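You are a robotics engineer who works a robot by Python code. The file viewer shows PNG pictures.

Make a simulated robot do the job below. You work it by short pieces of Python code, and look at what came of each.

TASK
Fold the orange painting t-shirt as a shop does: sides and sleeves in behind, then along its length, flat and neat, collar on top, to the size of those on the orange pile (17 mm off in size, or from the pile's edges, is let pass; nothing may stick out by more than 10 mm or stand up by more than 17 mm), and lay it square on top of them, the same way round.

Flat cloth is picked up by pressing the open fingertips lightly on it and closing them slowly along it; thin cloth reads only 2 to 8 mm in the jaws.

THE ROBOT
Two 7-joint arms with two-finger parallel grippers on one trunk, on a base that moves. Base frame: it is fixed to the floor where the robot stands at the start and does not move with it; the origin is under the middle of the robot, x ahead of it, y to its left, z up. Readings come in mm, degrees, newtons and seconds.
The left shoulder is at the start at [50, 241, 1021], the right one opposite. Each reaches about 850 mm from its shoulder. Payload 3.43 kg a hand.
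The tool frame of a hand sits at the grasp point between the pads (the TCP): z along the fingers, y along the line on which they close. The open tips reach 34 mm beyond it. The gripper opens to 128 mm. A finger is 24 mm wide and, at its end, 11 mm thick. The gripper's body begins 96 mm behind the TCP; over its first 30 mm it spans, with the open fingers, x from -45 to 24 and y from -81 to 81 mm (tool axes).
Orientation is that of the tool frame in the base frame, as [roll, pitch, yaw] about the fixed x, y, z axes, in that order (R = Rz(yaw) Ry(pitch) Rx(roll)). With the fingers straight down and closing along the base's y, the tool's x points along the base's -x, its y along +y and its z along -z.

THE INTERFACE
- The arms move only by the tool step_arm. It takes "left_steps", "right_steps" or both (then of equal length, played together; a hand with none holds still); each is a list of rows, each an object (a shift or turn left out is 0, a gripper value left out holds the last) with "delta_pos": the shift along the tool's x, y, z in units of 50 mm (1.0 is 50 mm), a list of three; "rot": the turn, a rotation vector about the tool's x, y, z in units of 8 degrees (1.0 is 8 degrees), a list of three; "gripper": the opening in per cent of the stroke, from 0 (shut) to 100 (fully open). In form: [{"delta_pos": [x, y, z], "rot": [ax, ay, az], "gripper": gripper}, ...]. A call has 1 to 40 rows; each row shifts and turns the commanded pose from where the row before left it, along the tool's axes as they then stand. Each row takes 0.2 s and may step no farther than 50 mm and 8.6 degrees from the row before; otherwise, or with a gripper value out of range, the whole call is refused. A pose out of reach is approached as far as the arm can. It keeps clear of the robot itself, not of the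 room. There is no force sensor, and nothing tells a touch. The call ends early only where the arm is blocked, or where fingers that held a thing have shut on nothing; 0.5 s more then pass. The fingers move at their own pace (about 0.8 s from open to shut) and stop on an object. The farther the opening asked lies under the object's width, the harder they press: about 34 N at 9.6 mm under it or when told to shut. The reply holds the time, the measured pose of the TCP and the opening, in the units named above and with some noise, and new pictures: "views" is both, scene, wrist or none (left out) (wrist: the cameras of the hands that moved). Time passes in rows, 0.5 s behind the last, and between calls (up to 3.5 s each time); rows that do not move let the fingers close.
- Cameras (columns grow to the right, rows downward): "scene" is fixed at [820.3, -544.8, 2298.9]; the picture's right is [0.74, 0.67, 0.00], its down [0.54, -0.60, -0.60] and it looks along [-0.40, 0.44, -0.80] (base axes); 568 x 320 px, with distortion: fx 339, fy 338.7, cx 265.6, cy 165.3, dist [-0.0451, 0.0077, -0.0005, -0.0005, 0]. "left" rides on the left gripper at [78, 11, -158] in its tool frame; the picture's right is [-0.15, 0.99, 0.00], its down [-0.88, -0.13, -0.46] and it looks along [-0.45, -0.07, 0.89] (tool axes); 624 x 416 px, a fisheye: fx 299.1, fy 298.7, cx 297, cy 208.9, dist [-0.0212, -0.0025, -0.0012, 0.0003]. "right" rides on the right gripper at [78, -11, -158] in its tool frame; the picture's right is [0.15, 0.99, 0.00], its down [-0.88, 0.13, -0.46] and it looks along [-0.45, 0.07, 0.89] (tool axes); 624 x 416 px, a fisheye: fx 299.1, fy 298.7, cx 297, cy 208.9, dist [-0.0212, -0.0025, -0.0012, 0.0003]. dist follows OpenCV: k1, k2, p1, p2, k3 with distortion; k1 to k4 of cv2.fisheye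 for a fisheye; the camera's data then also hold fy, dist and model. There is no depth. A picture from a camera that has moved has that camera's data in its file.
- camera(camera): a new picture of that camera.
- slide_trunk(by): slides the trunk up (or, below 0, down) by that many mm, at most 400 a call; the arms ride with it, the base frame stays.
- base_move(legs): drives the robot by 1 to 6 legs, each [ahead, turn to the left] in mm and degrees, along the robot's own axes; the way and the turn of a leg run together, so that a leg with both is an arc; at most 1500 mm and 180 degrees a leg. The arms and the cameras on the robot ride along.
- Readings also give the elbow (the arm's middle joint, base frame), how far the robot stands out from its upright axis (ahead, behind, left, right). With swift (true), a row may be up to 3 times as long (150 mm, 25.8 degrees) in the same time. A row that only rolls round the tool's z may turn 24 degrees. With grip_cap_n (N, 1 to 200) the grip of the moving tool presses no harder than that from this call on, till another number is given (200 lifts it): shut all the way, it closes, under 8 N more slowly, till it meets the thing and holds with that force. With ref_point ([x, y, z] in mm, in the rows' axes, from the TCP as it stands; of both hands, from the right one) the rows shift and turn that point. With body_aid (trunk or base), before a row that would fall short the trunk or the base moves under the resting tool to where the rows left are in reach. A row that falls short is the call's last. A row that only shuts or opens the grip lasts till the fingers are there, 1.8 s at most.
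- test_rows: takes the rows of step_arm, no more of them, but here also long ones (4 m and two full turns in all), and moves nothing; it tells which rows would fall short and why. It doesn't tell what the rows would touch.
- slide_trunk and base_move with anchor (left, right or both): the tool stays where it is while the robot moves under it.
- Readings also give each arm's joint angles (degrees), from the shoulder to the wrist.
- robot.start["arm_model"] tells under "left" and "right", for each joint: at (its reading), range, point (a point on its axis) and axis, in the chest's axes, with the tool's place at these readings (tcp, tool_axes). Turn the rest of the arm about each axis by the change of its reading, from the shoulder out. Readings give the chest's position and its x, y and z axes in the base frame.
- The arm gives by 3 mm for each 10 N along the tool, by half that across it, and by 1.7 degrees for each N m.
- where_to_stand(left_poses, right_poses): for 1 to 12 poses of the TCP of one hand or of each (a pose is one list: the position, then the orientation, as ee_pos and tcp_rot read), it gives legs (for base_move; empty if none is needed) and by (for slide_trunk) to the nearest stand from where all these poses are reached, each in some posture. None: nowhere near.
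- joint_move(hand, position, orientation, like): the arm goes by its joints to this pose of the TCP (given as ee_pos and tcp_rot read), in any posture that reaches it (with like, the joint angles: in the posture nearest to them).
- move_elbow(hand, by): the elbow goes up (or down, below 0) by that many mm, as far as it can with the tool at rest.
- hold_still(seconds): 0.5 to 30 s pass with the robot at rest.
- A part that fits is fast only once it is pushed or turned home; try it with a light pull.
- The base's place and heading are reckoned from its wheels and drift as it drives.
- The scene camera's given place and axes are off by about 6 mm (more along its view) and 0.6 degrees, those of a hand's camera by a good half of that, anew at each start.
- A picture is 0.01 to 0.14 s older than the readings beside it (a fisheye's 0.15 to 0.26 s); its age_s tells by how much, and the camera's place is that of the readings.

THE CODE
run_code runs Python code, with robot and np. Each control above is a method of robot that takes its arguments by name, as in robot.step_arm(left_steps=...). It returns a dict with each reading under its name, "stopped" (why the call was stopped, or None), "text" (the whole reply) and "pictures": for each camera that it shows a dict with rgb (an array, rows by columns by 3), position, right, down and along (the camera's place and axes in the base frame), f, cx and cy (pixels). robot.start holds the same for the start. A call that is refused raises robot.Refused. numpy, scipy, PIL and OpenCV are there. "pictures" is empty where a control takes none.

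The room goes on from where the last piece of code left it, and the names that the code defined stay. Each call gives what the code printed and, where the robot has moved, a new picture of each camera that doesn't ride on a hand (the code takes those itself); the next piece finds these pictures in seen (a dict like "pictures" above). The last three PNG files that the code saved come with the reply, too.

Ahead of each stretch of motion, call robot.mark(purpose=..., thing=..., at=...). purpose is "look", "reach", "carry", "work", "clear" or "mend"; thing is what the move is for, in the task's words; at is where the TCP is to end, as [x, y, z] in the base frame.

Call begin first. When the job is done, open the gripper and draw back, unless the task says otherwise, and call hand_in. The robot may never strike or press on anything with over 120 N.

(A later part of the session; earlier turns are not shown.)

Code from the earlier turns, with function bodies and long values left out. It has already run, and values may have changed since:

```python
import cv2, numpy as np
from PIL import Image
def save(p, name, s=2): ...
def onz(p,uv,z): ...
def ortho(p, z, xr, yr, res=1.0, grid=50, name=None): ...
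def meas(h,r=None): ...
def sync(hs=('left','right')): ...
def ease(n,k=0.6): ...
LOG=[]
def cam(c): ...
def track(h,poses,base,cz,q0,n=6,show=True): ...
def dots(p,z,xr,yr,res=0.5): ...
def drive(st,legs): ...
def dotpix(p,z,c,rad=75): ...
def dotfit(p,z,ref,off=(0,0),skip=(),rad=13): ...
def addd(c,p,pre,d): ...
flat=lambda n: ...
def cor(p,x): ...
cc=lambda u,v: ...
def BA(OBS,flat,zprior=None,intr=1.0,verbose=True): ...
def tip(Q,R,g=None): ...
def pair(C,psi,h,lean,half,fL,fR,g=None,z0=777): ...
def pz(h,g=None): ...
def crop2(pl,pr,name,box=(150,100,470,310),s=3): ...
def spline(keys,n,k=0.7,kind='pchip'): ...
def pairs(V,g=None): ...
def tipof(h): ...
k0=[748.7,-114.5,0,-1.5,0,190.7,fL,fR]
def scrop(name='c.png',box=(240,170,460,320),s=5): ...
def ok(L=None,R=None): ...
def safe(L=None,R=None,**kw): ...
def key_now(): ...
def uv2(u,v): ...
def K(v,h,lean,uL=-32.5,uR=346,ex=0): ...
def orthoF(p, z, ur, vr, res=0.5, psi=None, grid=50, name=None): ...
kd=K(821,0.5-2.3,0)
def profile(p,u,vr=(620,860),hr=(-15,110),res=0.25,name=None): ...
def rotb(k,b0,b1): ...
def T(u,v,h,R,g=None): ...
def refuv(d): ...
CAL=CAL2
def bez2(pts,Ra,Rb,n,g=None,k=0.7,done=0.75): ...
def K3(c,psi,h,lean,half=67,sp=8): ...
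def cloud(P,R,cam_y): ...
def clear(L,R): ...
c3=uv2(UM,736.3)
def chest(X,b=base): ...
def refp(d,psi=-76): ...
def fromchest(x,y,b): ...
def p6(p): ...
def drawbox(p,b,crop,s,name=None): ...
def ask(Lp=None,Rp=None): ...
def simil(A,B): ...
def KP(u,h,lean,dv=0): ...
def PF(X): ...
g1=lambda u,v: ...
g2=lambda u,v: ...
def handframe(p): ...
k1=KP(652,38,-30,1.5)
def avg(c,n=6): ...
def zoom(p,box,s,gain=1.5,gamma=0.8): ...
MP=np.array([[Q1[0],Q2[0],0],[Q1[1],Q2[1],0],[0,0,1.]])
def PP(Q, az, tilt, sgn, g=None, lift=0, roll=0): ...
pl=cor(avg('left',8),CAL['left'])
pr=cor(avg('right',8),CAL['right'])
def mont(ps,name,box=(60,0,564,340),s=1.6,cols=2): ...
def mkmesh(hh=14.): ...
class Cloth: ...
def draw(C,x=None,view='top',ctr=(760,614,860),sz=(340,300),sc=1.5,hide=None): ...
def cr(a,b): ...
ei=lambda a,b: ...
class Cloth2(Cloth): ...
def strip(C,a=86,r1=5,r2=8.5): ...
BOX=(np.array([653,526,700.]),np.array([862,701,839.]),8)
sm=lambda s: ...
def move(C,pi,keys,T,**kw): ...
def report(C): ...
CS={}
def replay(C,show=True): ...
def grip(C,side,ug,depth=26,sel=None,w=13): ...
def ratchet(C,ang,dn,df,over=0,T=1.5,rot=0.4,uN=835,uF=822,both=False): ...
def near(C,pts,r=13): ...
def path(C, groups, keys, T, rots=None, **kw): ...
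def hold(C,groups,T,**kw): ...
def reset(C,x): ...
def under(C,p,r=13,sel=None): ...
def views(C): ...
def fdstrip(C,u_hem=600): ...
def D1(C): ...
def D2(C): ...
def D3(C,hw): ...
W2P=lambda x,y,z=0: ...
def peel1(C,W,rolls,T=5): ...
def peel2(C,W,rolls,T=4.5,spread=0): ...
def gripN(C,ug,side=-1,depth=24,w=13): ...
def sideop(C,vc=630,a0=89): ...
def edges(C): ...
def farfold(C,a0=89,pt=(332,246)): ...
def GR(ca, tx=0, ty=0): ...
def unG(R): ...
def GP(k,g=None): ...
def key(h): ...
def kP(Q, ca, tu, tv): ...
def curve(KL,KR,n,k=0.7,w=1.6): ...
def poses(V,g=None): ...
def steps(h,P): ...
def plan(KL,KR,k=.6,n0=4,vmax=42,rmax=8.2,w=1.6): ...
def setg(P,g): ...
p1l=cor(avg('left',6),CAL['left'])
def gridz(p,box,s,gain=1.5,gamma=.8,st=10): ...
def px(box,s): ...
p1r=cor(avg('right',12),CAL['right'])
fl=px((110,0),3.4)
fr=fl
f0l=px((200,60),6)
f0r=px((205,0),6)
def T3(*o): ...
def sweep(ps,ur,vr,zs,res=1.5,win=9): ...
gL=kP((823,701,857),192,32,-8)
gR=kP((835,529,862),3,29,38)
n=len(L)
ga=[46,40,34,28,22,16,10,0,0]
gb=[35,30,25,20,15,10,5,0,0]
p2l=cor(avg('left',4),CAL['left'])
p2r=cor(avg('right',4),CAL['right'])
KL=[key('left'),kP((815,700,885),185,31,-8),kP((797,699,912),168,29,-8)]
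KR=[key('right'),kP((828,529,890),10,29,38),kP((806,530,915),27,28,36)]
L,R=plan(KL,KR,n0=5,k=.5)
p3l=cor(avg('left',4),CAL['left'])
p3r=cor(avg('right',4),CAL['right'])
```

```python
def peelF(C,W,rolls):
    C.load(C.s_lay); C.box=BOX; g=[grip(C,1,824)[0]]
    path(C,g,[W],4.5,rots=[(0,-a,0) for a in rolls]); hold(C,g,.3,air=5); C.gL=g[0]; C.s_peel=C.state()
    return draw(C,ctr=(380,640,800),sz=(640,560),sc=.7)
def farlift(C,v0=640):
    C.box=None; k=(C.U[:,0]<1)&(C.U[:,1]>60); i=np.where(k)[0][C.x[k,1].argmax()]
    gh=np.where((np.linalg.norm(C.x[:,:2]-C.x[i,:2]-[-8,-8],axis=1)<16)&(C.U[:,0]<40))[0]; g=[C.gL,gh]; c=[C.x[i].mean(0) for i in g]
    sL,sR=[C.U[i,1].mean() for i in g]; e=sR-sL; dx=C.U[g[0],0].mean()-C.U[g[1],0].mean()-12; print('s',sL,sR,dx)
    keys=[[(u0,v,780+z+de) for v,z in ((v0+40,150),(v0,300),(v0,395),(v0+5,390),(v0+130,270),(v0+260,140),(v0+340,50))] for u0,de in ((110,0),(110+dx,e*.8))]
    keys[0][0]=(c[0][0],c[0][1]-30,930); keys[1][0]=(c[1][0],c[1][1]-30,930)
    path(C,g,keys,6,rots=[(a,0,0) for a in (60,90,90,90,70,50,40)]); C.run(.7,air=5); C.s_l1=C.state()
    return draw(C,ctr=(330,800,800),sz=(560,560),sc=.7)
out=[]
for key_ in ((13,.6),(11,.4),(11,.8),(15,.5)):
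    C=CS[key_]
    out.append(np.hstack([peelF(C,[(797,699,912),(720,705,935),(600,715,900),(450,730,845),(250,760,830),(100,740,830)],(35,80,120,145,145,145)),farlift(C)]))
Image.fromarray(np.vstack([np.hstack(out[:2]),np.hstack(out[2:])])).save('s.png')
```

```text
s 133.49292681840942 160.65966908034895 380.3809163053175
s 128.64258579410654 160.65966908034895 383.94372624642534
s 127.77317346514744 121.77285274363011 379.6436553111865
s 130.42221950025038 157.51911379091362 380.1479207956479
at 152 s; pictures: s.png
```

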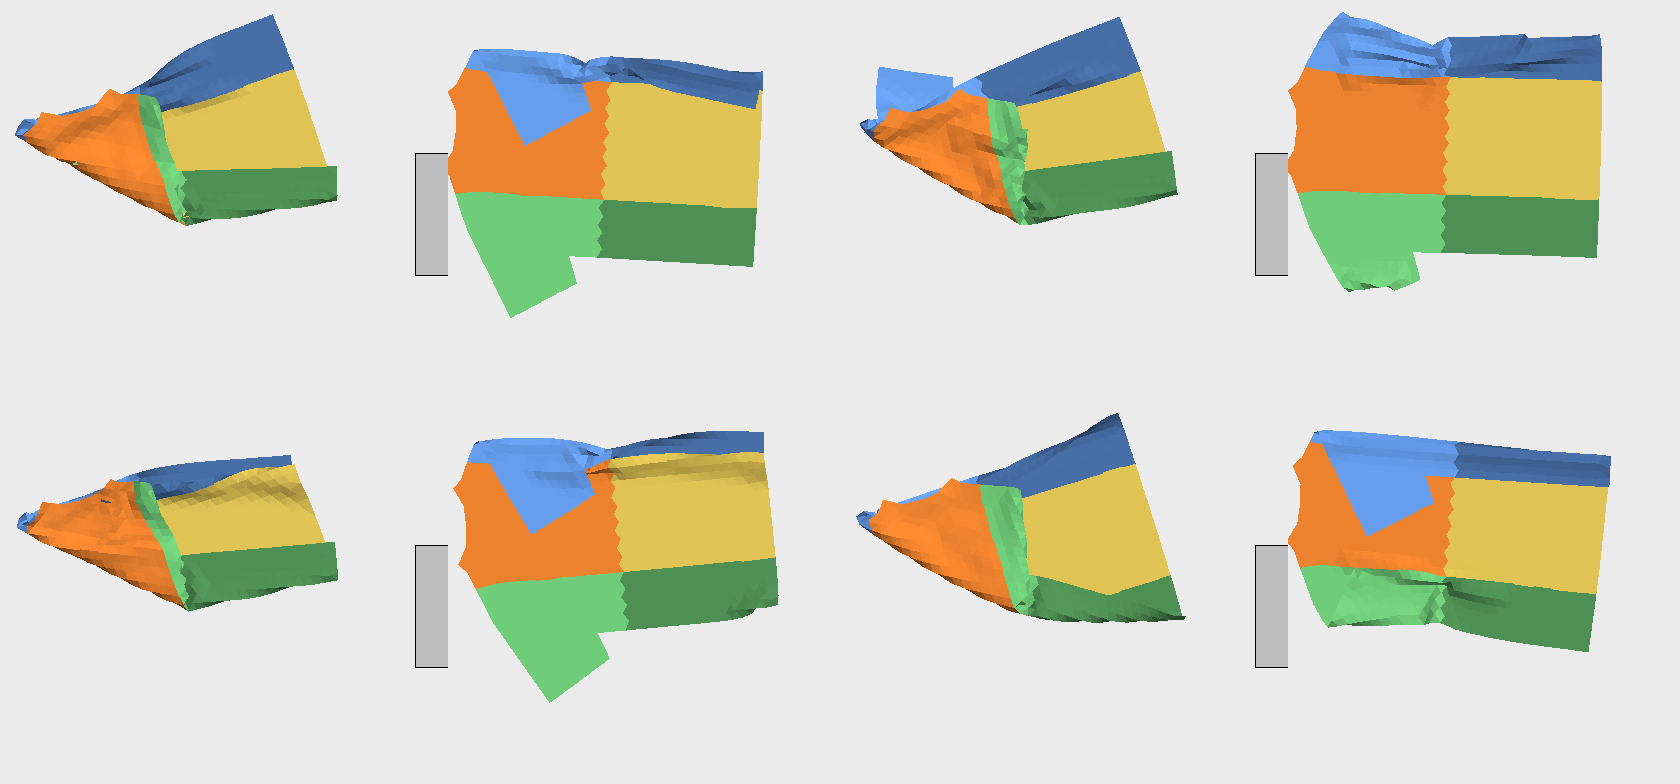

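```python
kl0,kr0=key('left'),key('right')
L1=[GP(kl0+[0,0,1.0*i,0,0,0]) for i in (1,2,3)]
R1=[GP(kr0+np.r_[MP@[-1.5*i,-2*i,2*i],0,0,0],g) for i,g in ((1,30),(2,46),(3,46))]
kl1=kl0+[0,0,3,0,0,0]; kr1=kr0+np.r_[MP@[-4.5,-6,6],0,0,0]
KL=[kl1,kP((765,699,930),150,27,-8),kP((705,697,938),120,22,-7),kP((600,684,905),75,10,-5),kP((470,660,850),35,0,0)]
KR=[kr1,kP((788,495,955),42,26,32),kP((780,470,985),72,22,26),kP((775,455,1005),112,17,18),kP((775,450,1010),150,12,10)]
L2,R2=plan(KL,KR,k=.5)
L=L1+L2; R=R1+setg(R2,46)
print(steps('left',L),steps('right',R))
r=safe(L,R)
p4l=cor(cam('left'),CAL['left']); p4r=cor(cam('right'),CAL['right'])
save(p4l,'l.png',2); save(p4r,'r.png',2)
```

```text
rows 23 [(np.float64(18.8), np.float64(8.0)), (np.float64(20.3), np.float64(7.7))] clear 117
(np.float64(18.8), np.float64(8.0)) (np.float64(12.7), np.float64(7.7))
left at [ 753.6 -296.6  883.9] err [-0.5 -0.2 -0.1] ang 0.2 gap 4.1 q [101.1, 64.2, -102.0, 115.1, 93.6, -86.1, -121.1] elb [786.0, 2.0, 1139.0]
right at [ 616.8 -637.3 1043.2] err [0.1 0.4 0.5] ang 0.3 gap 46.2 q [110.2, 11.5, -92.7, 67.3, -82.5, 87.3, -67.5] elb [270.0, -619.0, 1219.0]
t 157.6 stopped None chest [265.8, -176.8, 1113.4]
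at 158 s; pictures: scene, l.png, r.png
```

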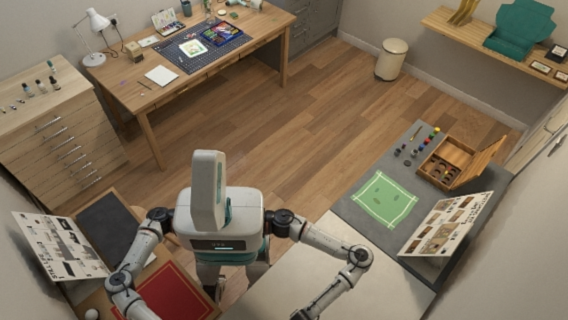

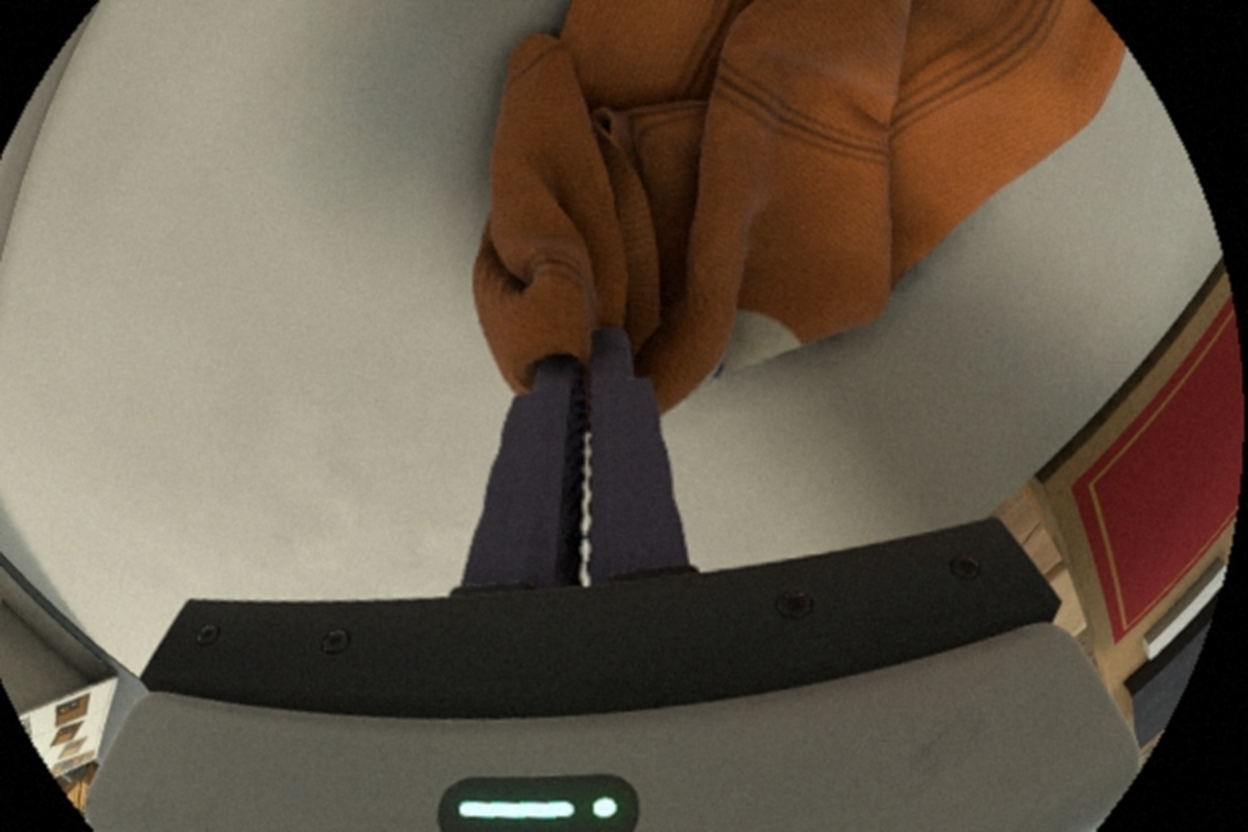

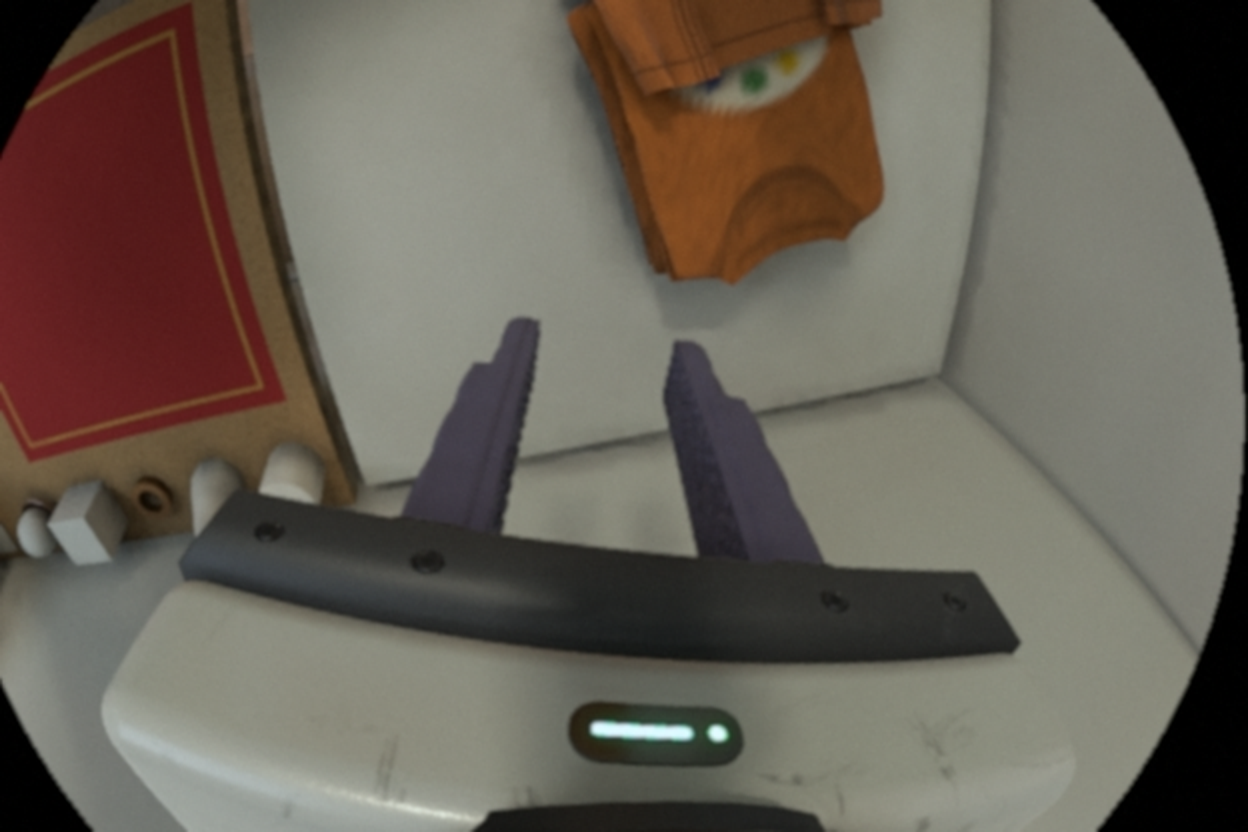

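```python
p4l=cor(avg('left',6),CAL['left']); p4r=cor(avg('right',6),CAL['right'])
Image.fromarray(zoom(p4l,(200,0,600,230),4,1.9,.75)).save('l.png')
a=orthoF(p4r,839,(620,910),(480,760),0.35,psi=-76,grid=25); b=orthoF(p4l,810,(400,700),(480,760),0.35,psi=-76,grid=25)
Image.fromarray((np.clip(np.hstack([b,a])/255*1.6,0,1)**.8*255).astype(np.uint8)).save('o.png')
print(PF(p4l['position']),PF(p4r['position']))
```

```text
[ 540.5  693.2 1037.7] [ 661.9  447.  1186.8]
at 158 s; pictures: l.png, o.png
```

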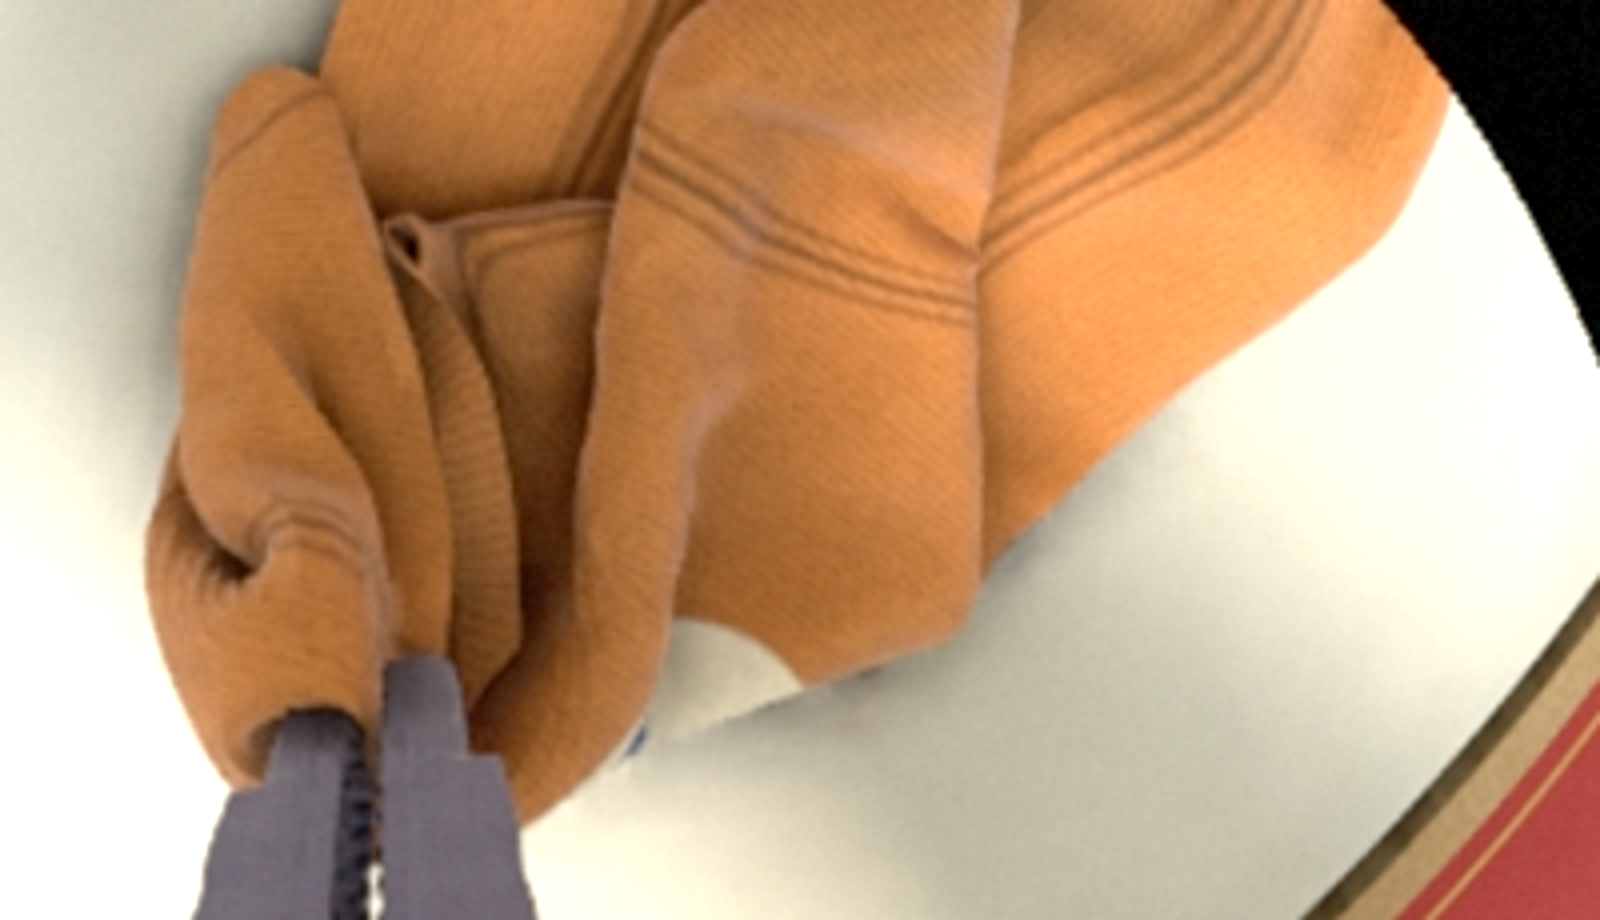

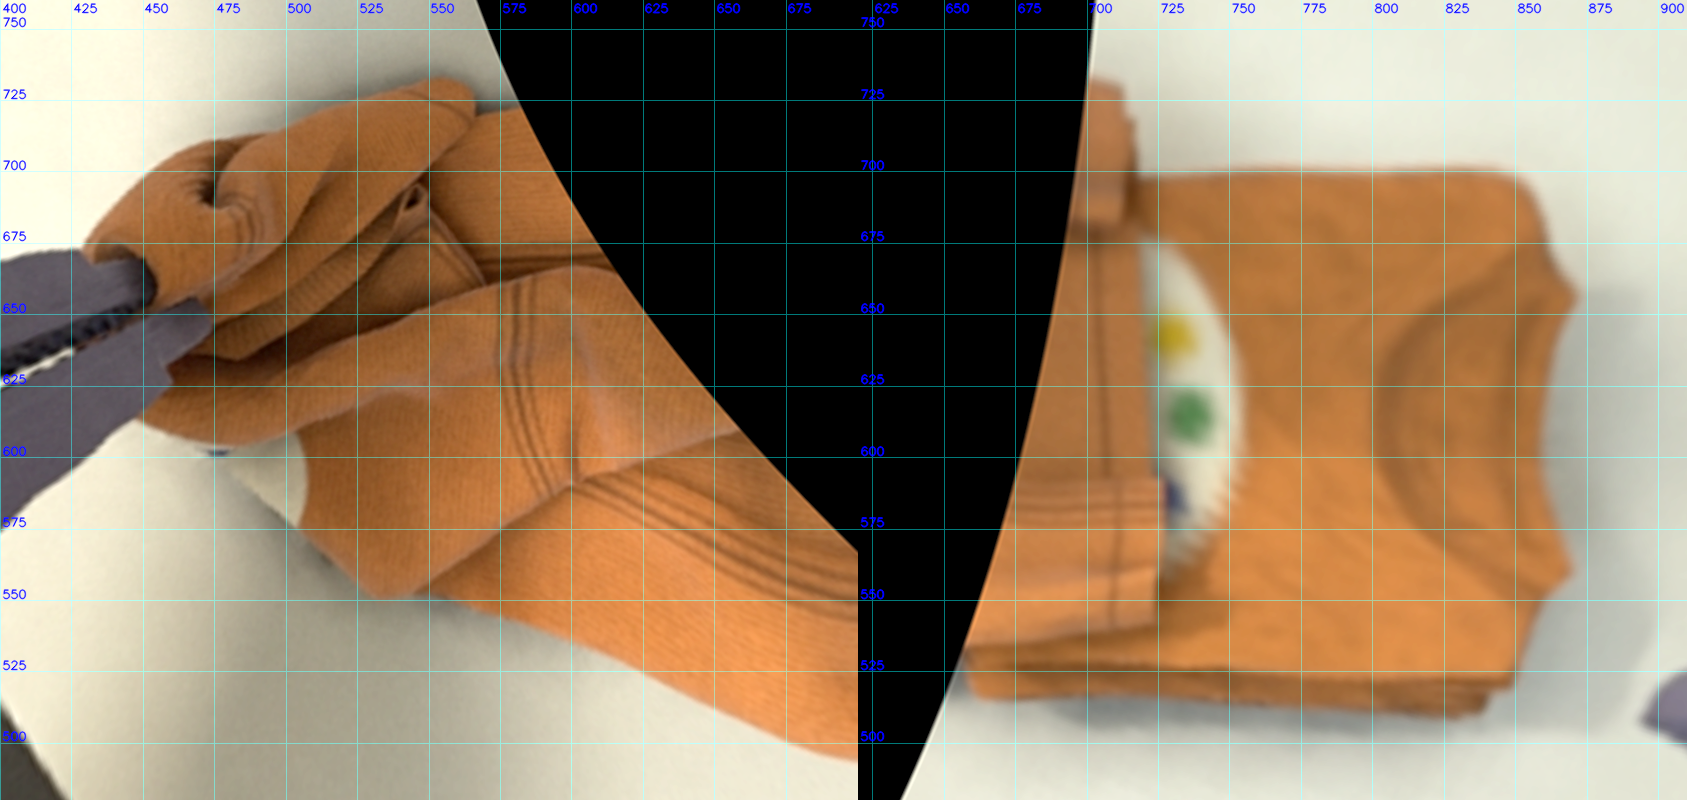

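```python
robot.mark(purpose='mend',thing='orange t-shirt, drawn onto the table',at=[697.,82.,884.])
r=robot.base_move(legs=[[0,45]]); LAST=r; print(r['text'][:1200]); sync()
def getbase(r=None):
    r=r or LAST; c=r['chest position']; ax=r['chest axes'][0]; return (c[0],c[1],float(np.degrees(np.arctan2(ax[1],ax[0]))))
base=getbase(); print(base)
p5l=cor(avg('left',4),CAL['left']); p5r=cor(avg('right',4),CAL['right']); S5=cor(avg('scene',4),CAL['scene'])
Image.fromarray(np.hstack([zoom(p5l,(0,0,624,416),1.5,1.4),zoom(p5r,(0,0,624,416),1.5,1.4)])).save('l.png')
Image.fromarray(zoom(S5,(230,190,450,320),5,1.1)).save('s.png')
```

```text
t: 160.4
left_ee_pos: [697.4, 81.1, 884.5]
left_tcp_rot: [179.8, 0.1, 3.6]
left_finger_gap: 4.1
left_joint angles: [101.1, 64.2, -101.8, 114.9, 93.7, -86.2, -121.4]
left_elbow: [510.0, 316.0, 1139.0]
right_ee_pos: [839.2, -257.6, 1043.0]
right_tcp_rot: [165.4, 5.4, 118.2]
right_finger_gap: 46.2
right_joint angles: [110.2, 11.4, -92.8, 67.4, -82.7, 87.3, -67.6]
right_elbow: [579.0, -488.0, 1219.0]
trunk travel left (down, up): [-285.0, 116.0]
robot x, y, heading: [267.1, -177.1, -5.0]
stands out: [620.0, 280.0, 580.0, 350.0]
chest position: [265.9, -176.7, 1113.4]
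chest axes: [[0.9962, -0.0868, 0.0], [0.0868, 0.9962, -0.0001], [0.0, 0.0001, 1.0]]
(265.9, -176.7, -4.97966800569427)
at 160 s; pictures: scene, l.png, s.png
```

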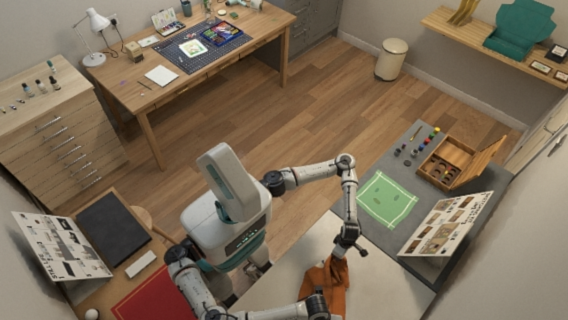

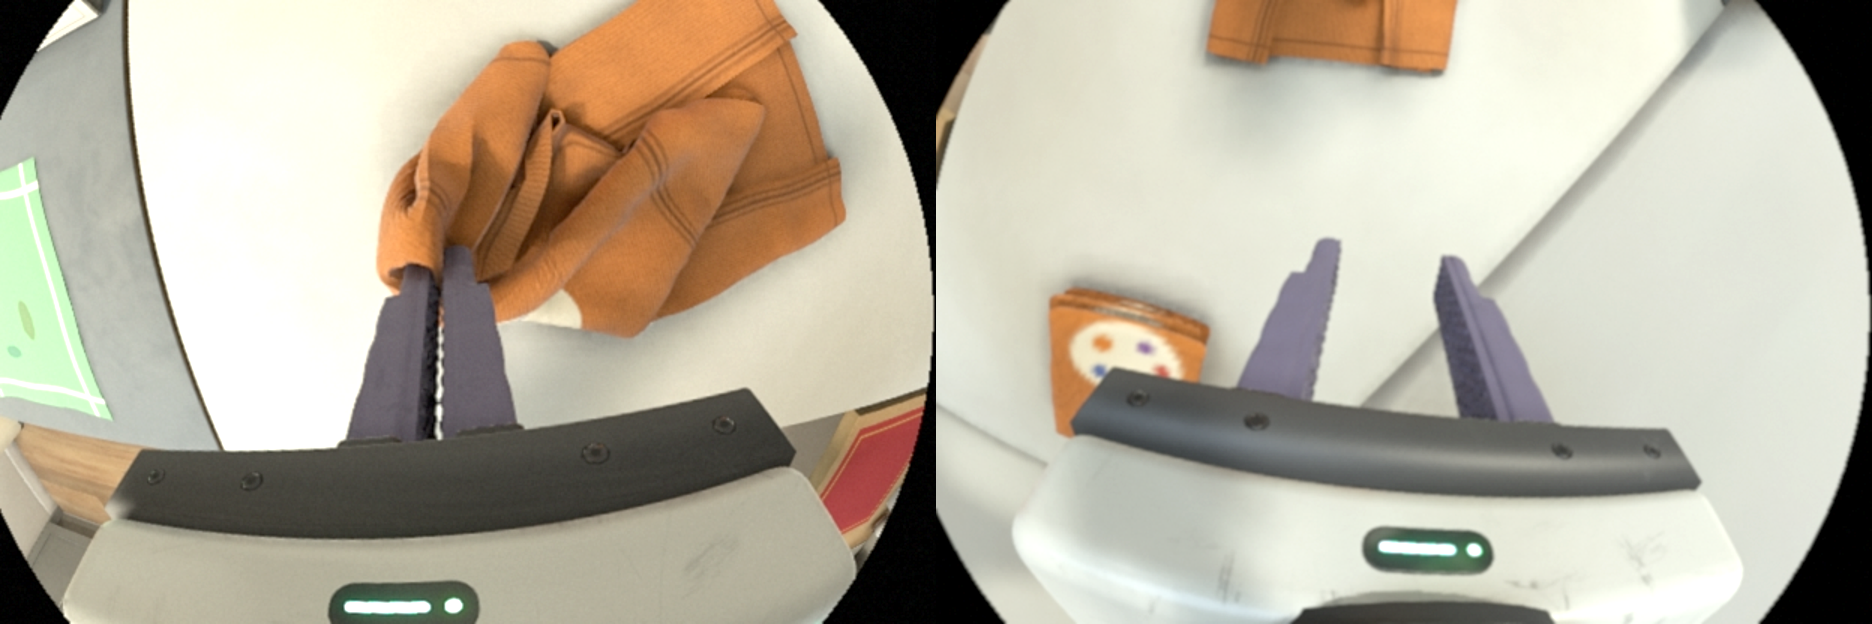

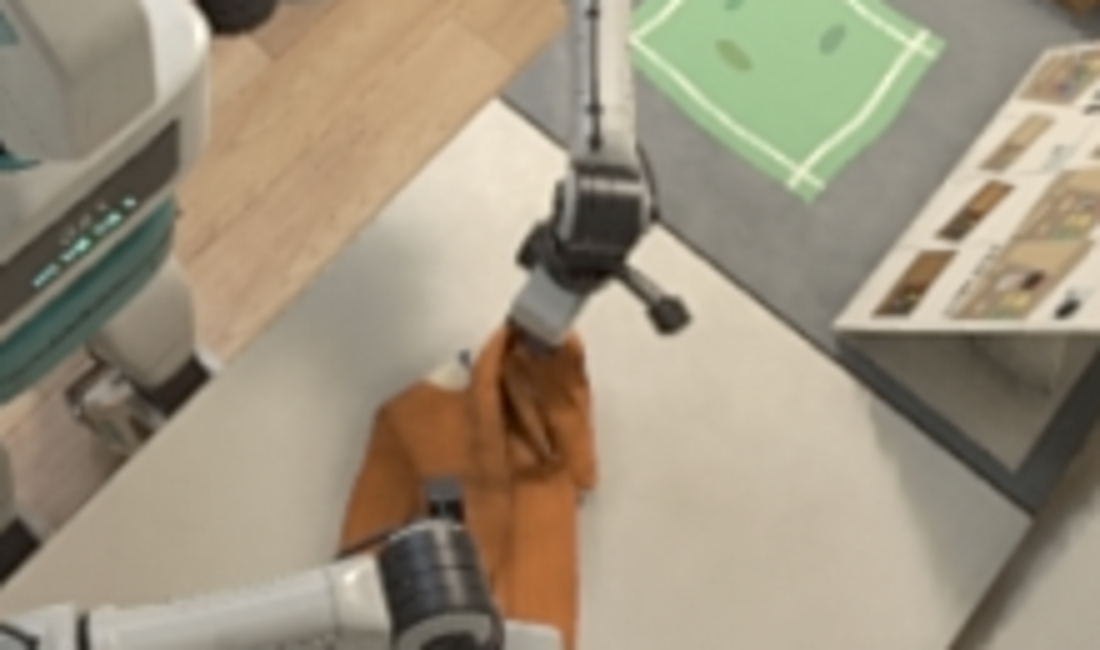

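```python
def bright(im,g=1.4,ga=.8): return (np.clip(im/255*g,0,1)**ga*255).astype(np.uint8)
a=ortho(p5l,785,(620,1000),(-240,160),0.5,25); b=ortho(p5r,785,(620,1000),(-240,160),0.5,25)
Image.fromarray(bright(np.hstack([a,b]))).save('o.png')
Image.fromarray(zoom(p5l,(240,0,580,240),4.5,1.5)).save('l.png')
```

```text
at 160 s; pictures: o.png, l.png
```

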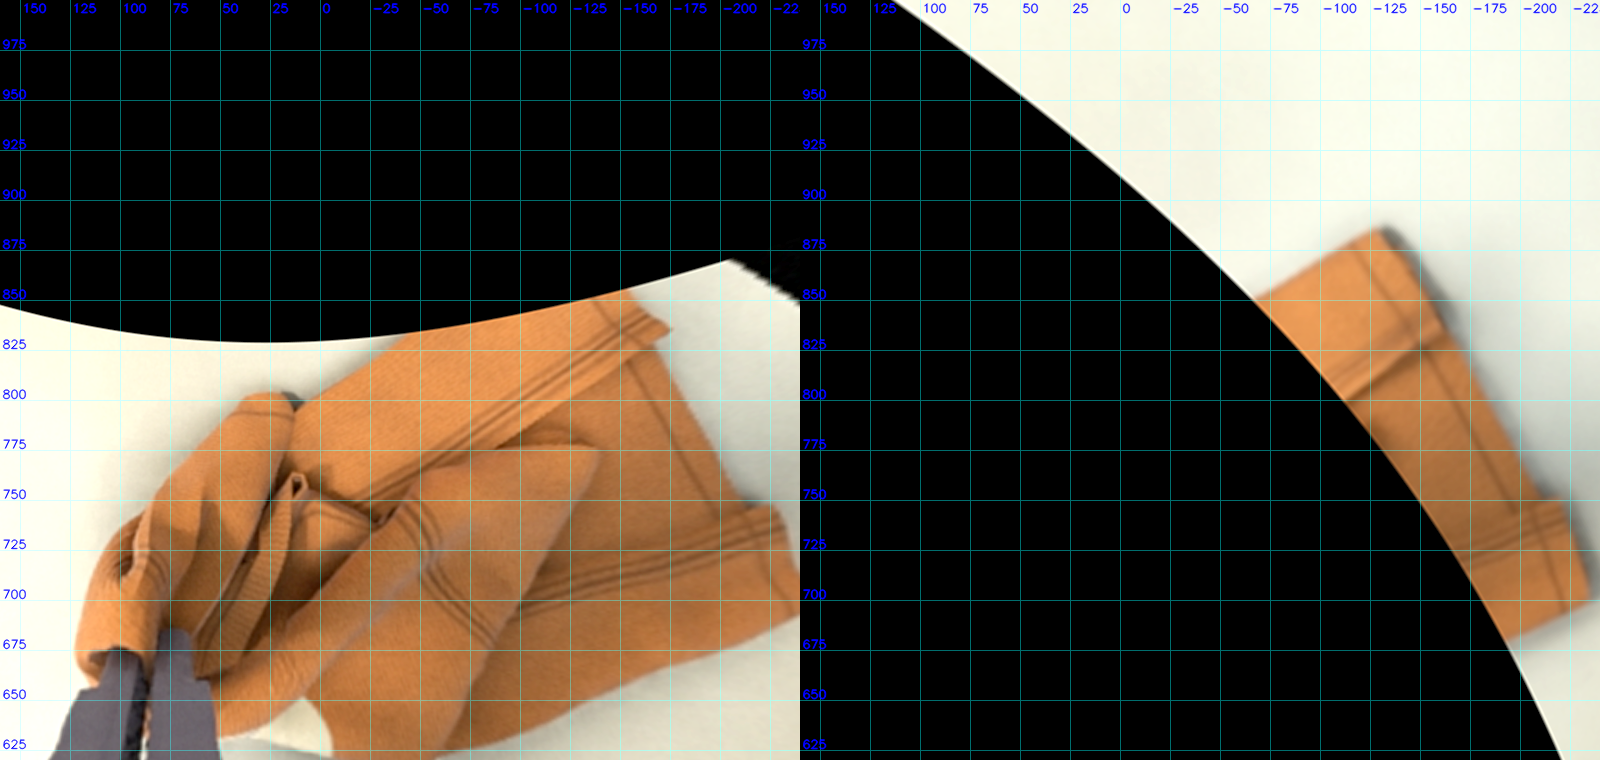

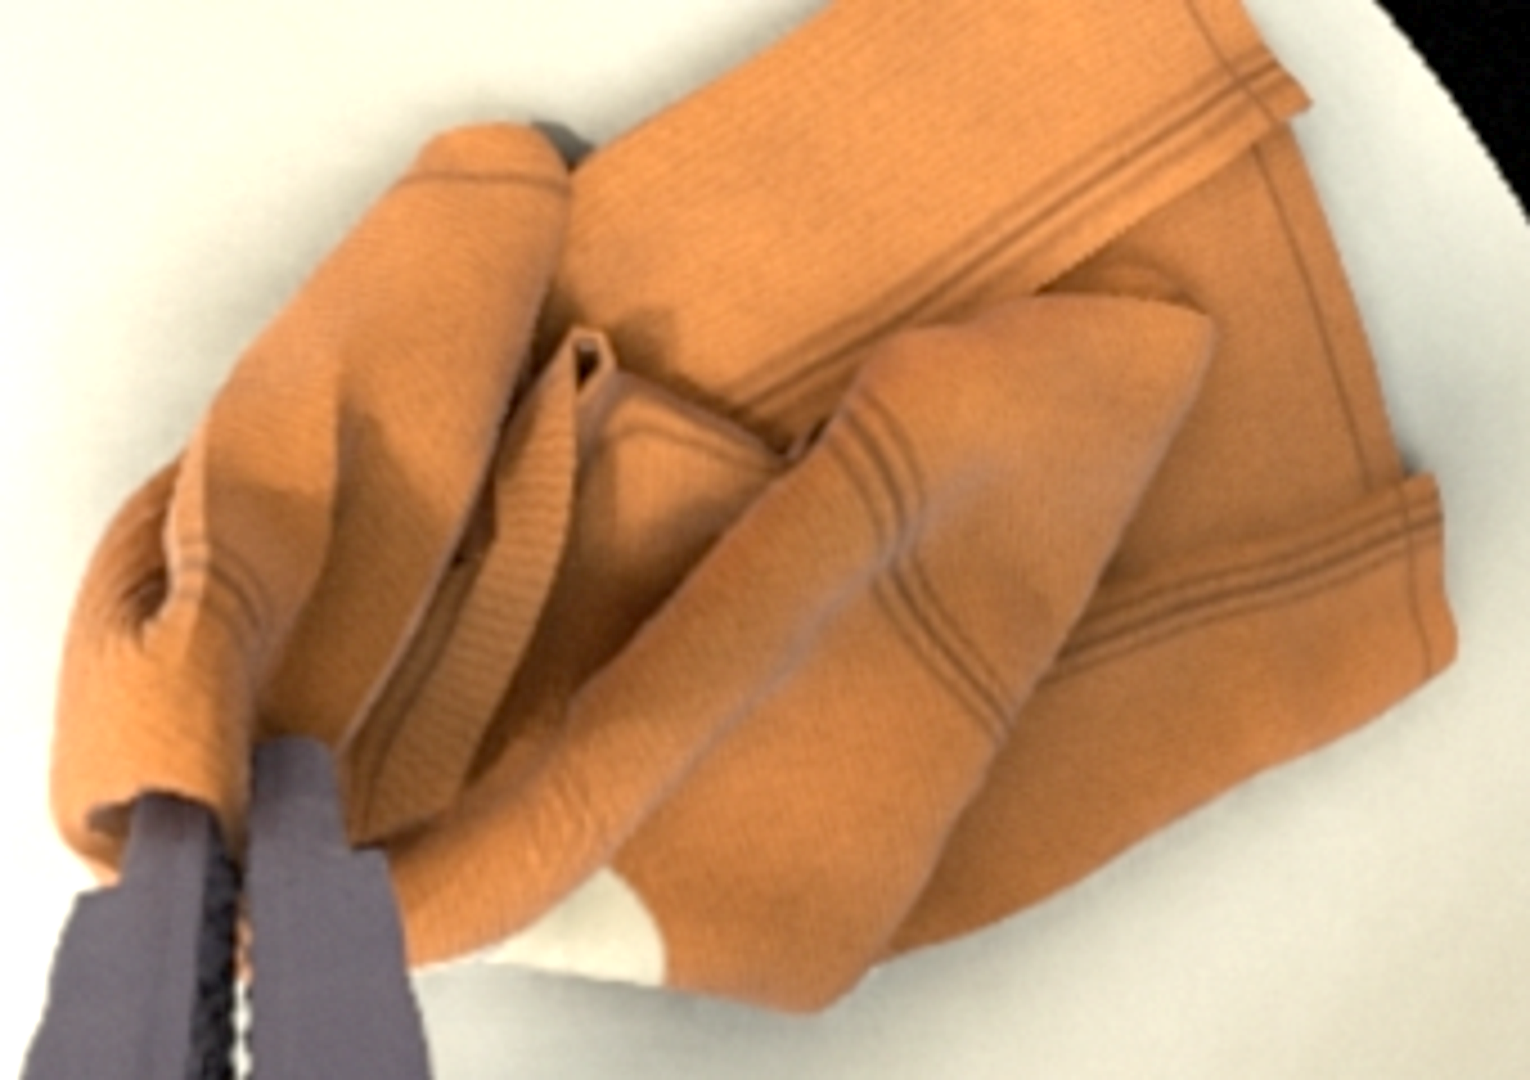

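```python
for i in range(3,24):
    r=LOG[i]; o=[]
    for h in ('left','right'):
        p,R_=meas(h,r); t=p+34*R_[:,2]; low=t[2]-12*abs(R_[2,0]); o.append((t[:2].round().tolist(),round(low,1),r[h+'_finger_gap']))
    if min(o[0][1],o[1][1])<800: print(i,r['t'],o)
print('k0',k0,'k1',k1,'kd',kd,'c3',c3)
az=np.radians(30); kpin=np.r_[859,-111,0,30,17*np.cos(az),17*np.sin(az)]
KR=[key('right'),np.r_[852,-160,930,62,15,9],kpin+[0,0,822,0,0,0]]
_,R=plan(None,KR)
robot.mark(purpose='mend',thing='far hem corner of the orange t-shirt',at=[851.,-116.,818.])
r=safe(None,setg(R,44))
p6r=cor(avg('right',4),CAL['right'])
b=ortho(p6r,787,(760,960),(-220,-20),0.25,25)
Image.fromarray(bright(b)).save('o.png')
```

```text
3 15.2 [([558.0, -115.0], np.float64(782.0), 39.4), ([940.0, -114.0], np.float64(782.7), 40.1)]
4 15.8 [([558.0, -115.0], np.float64(781.8), 39.4), ([940.0, -114.0], np.float64(782.7), 40.5)]
5 16.3 [([558.0, -115.0], np.float64(781.9), 39.4), ([940.0, -114.0], np.float64(782.9), 40.5)]
6 35.5 [([558.0, -115.0], np.float64(782.0), 5.1), ([940.0, -114.0], np.float64(783.1), 3.1)]
10 55.4 [([653.0, 90.0], np.float64(791.4), 4.8), ([687.0, -292.0], np.float64(791.2), 3.1)]
13 62.6 [([815.0, 104.0], np.float64(782.7), 39.8), ([849.0, -275.0], np.float64(783.0), 40.1)]
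14 64.8 [([798.0, 102.0], np.float64(782.7), 3.7), ([832.0, -275.0], np.float64(783.2), 3.7)]
18 75.4 [([800.0, 104.0], np.float64(792.6), 3.7), ([833.0, -276.0], np.float64(791.8), 3.7)]
22 84.4 [([813.0, -88.0], np.float64(784.6), 45.6), ([681.0, -101.0], np.float64(783.7), 45.9)]
23 98.5 [([813.0, -89.0], np.float64(784.1), 7.5), ([682.0, -101.0], np.float64(783.9), 6.1)]
k0 [748.7, -114.5, 0, -1.5, 0, 190.7, -4, 7] k1 [np.float64(753.4388383158126), np.float64(-484.10668551436595), -165.3, 95, -30, 66.7, 8, -8] kd [np.float64(831.5375098090185), np.float64(-84.59865413005379), -85.0, -1.7999999999999998, 0, 189.25, 0, 0] c3 [747.4 -94.2]
rows 16 [(np.float64(20.6), np.float64(7.8))] clear None
right at [ 851.3 -116.   855.3] err [ 0.9 -0.   0.8] ang 0.1 gap 43.2 q [91.6, -8.7, -100.9, 51.4, -89.3, 67.0, 26.5] elb [603.0, -381.0, 1118.0]
t 164.6 stopped None chest [266.0, -176.8, 1113.4]
at 165 s; pictures: scene, o.png
```

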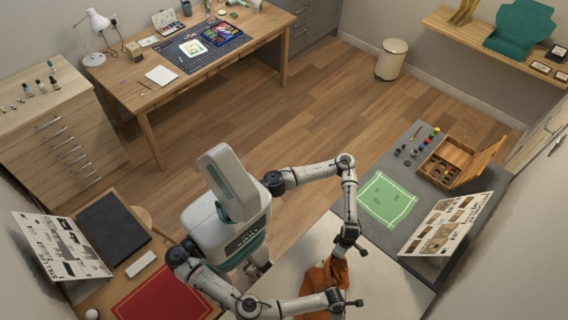

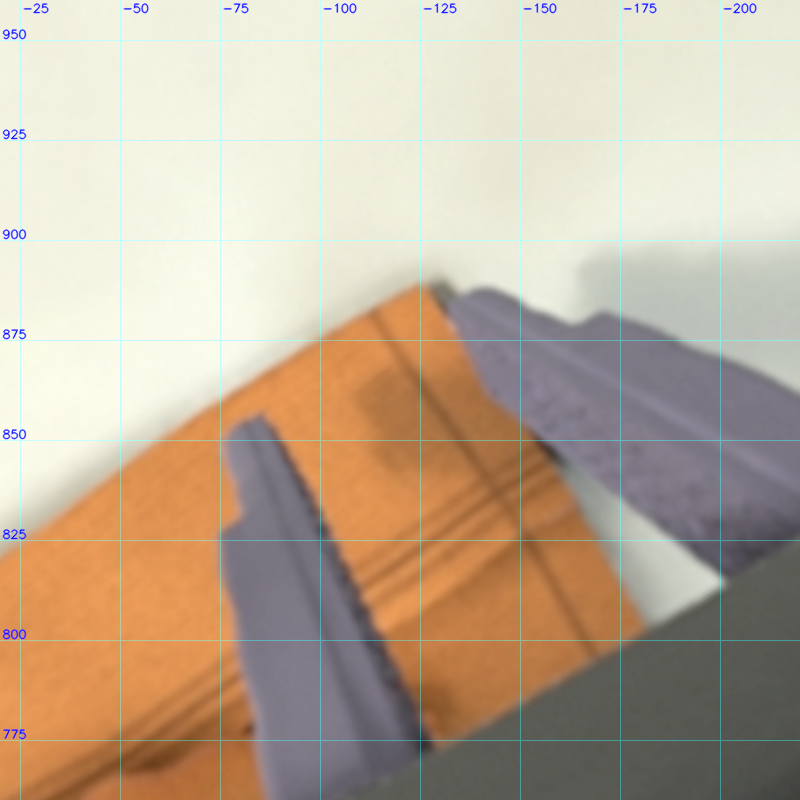

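```python
def lowz(k): return 12*abs(GR(*k[3:6])[2,0])
def pinch(k,g0,d,step=4.6,frac=1.0):
    # closes from g0; the finger on side d (unit xy vector) stays where it is when frac is 1
    gs=list(np.arange(g0-step,5,-step))+[0,0]; out=[]
    for i,g in enumerate(gs):
        s=frac*(g0-max(g,4))/2+(.5 if i==len(gs)-1 else 0); out.append(GP(k+np.r_[np.array(d)*s,0,0,0,0],g))
    return out
dv=lambda a:np.array([np.cos(np.radians(a)),np.sin(np.radians(a))])
kp=np.r_[861,-107,0,30,17*np.cos(az),17*np.sin(az)]; kp[2]=781.6+lowz(kp)
_,R=plan(None,[key('right'),kp+[0,0,10,0,0,0],kp],n0=5,k=.9)
R=setg(R,44)+pinch(kp,44,dv(120))
r=safe(None,R)
p7r=cor(avg('right',3),CAL['right'])
Image.fromarray(zoom(p7r,(150,40,470,280),3.5,1.4)).save('r.png')
```

```text
rows 5 [(np.float64(11.1), np.float64(0.0))] clear None
right at [843.8 -95.1 820.7] err [ 1.7 -0.9  3.1] ang 0.1 gap 4.1 q [87.9, -12.7, -102.6, 47.7, -91.1, 64.4, 27.5] elb [599.0, -360.0, 1098.0]
t 167.9 stopped None chest [265.6, -176.8, 1113.4]
at 168 s; pictures: scene, r.png
```

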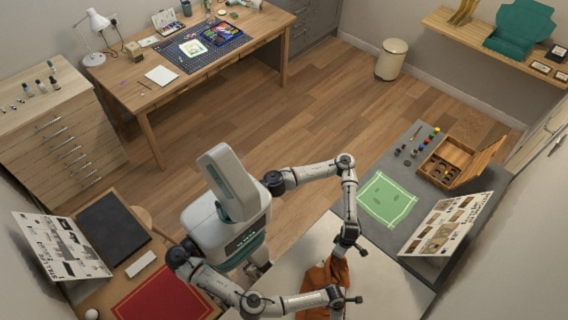

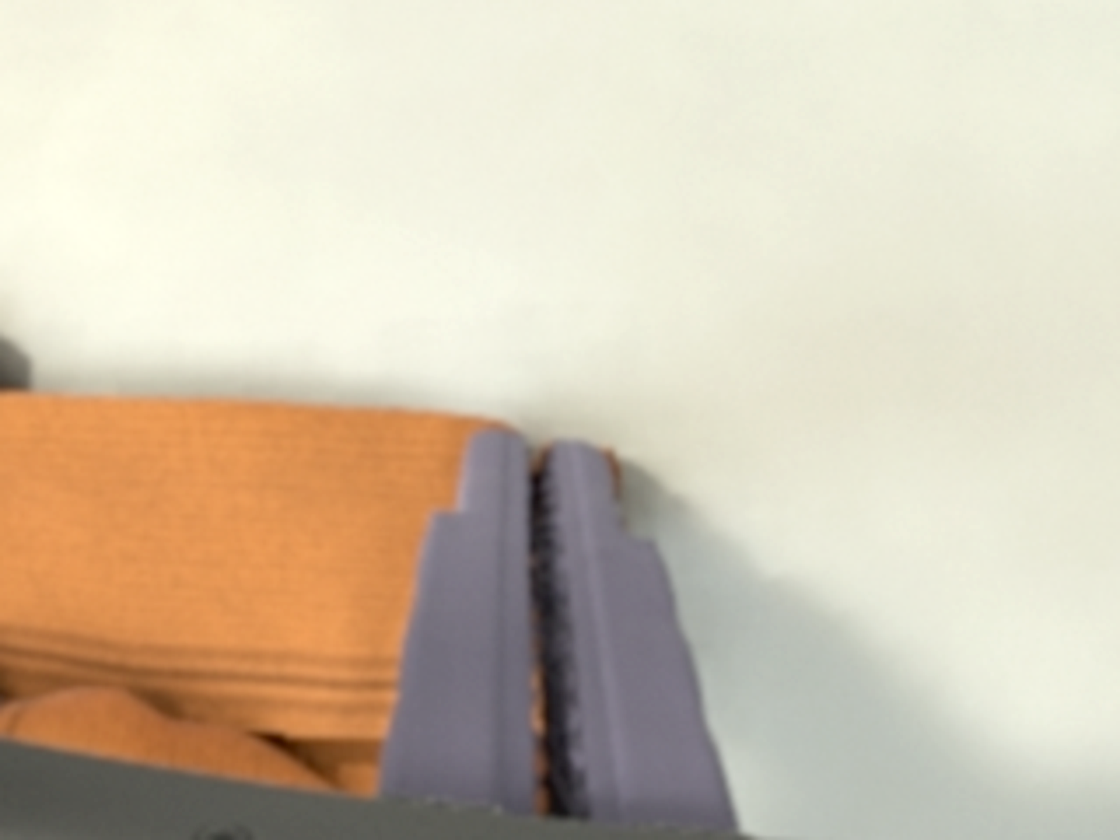

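```python
KL=[key('left'),np.r_[700,70,930,-5,8,0],np.r_[705,35,1060,-20,25,0],np.r_[720,10,1195,-30,48,0]]
KR=[key('right'),np.r_[835,-140,850,28,17,9],np.r_[775,-270,1030,15,28,8],np.r_[720,-328,1195,0,48,5]]
L,R=plan(KL,KR)
print([int(np.linalg.norm((a[0]+34*a[1][:,2])-(b[0]+34*b[1][:,2]))) for a,b in zip(L,R)])
track('left',[p[:2] for p in L[3::4]+L[-1:]],base,1113,LAST['left_joint angles']); track('right',[p[:2] for p in R[3::4]+R[-1:]],base,1113,LAST['right_joint angles'])
print(ok(L,R))
```

```text
rows 17 [(np.float64(24.1), np.float64(4.4)), (np.float64(40.5), np.float64(4.0))] clear 84
[242, 248, 255, 262, 269, 278, 287, 297, 306, 314, 320, 325, 329, 333, 335, 337, 338]
left [695.2  69.8 965. ] [ 109.9   65.4  -95.9  120.7   96.3  -92.2 -125.1] e 0.0 elb [ 498.9  319.7 1161.2] wr [ 661.8   69.9 1198.6]
left [ 692.    47.1 1047.5] [ 118.8   62.6  -89.3  124.    98.7  -96.9 -128.8] e 0.0 elb [ 499.6  312.1 1190.5] wr [ 616.8   47.2 1271.1]
left [ 690.7   25.  1136.8] [ 128.    57.9  -82.9  124.4   98.1 -100.5 -132.6] e 0.0 elb [ 499.6  297.9 1226.8] wr [ 563.6   25.1 1335.7]
left [ 694.1   11.7 1207.7] [ 134.3   54.3  -79.4  123.7   93.2 -101.6 -136.4] e 0.0 elb [ 495.4  286.5 1253.1] wr [ 524.4   11.8 1371.7]
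left [ 694.7   10.  1217.8] [ 135.1   53.8  -79.   123.6   92.2 -101.7 -137.1] e 0.0 elb [ 494.6  284.9 1256.5] wr [ 519.4   10.1 1375.7]
right [ 824.7 -146.3  883.5] [  96.5    1.9 -101.    71.2  -92.3   66.5   38.4] e 0.0 elb [ 603.3 -438.9 1144.5] wr [ 755.8 -182.5 1106.3]
right [ 784.1 -235.5  996.1] [109.7  21.8 -96.6  96.6 -90.9  72.8  51.3] e 0.0 elb [ 564.  -541.8 1210.4] wr [ 691.4 -269.3 1210.5]
right [ 735.7 -300.6 1118.9] [123.6  35.8 -89.9 110.8 -87.6  80.9  62.9] e 0.0 elb [ 498.8 -604.9 1258.4] wr [ 603.8 -328.3 1312.7]
right [ 699.8 -328.1 1205.6] [133.7  41.4 -84.8 116.6 -87.6  86.1  72.4] e 0.0 elb [ 453.9 -626.  1284. ] wr [ 529.9 -347.5 1368.3]
right [ 694.8 -330.6 1217.6] [135.1  41.9 -84.1 117.1 -87.8  86.7  73.7] e 0.0 elb [ 448.3 -627.5 1287.3] wr [ 519.7 -348.7 1374.8]
True
at 168 s; pictures: scene
```

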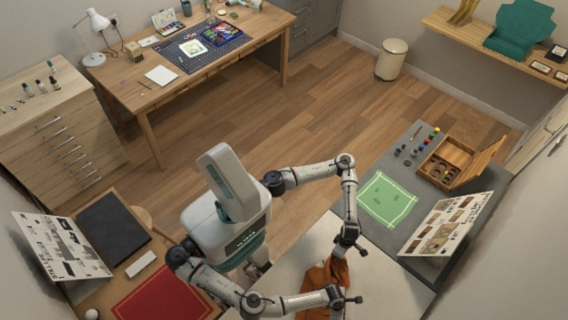

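```python
KL=[key('left'),np.r_[700,70,930,-10,8,0],np.r_[705,35,1060,-32,25,0],np.r_[720,8,1195,-52,48,0]]
KR=[key('right'),np.r_[835,-140,850,28,17,9],np.r_[775,-265,1030,15,28,8],np.r_[720,-324,1195,0,48,5]]
L,R=plan(KL,KR,n0=19)
robot.mark(purpose='mend',thing='orange t-shirt, lifted by one side to open it',at=[695.,8.,1218.])
r=safe(L,R)
def look(nm,g=1.4,box=(0,0,624,416),s=1.5,sbox=(230,170,450,320)):
    a=cor(avg('left',3),CAL['left']); b=cor(avg('right',3),CAL['right']); c=cor(avg('scene',3),CAL['scene']); PIC[nm]=(a,b,c)
    Image.fromarray(np.hstack([zoom(a,box,s,g),zoom(b,box,s,g)])).save('l.png')
    if sbox: Image.fromarray(zoom(c,sbox,4.5,1.1)).save('s.png')
    return a,b,c
PIC={}
_=look('hang1')
```

```text
rows 19 [(np.float64(21.9), np.float64(4.9)), (np.float64(36.9), np.float64(3.6))] clear 83
left at [ 694.5    7.4 1218.1] err [-0.2 -0.6  0.3] ang 0.2 gap 4.1 q [133.8, 53.2, -77.6, 123.8, 91.6, -102.5, -158.4] elb [499.0, 282.0, 1256.0]
right at [ 695.6 -327.4 1218.7] err [ 0.8 -0.8  1.1] ang 0.2 gap 4.1 q [135.9, 41.3, -85.1, 116.7, -87.3, 86.1, 73.8] elb [448.0, -625.0, 1292.0]
t 172.2 stopped None chest [266.0, -176.8, 1113.8]
at 173 s; pictures: scene, l.png, s.png
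```

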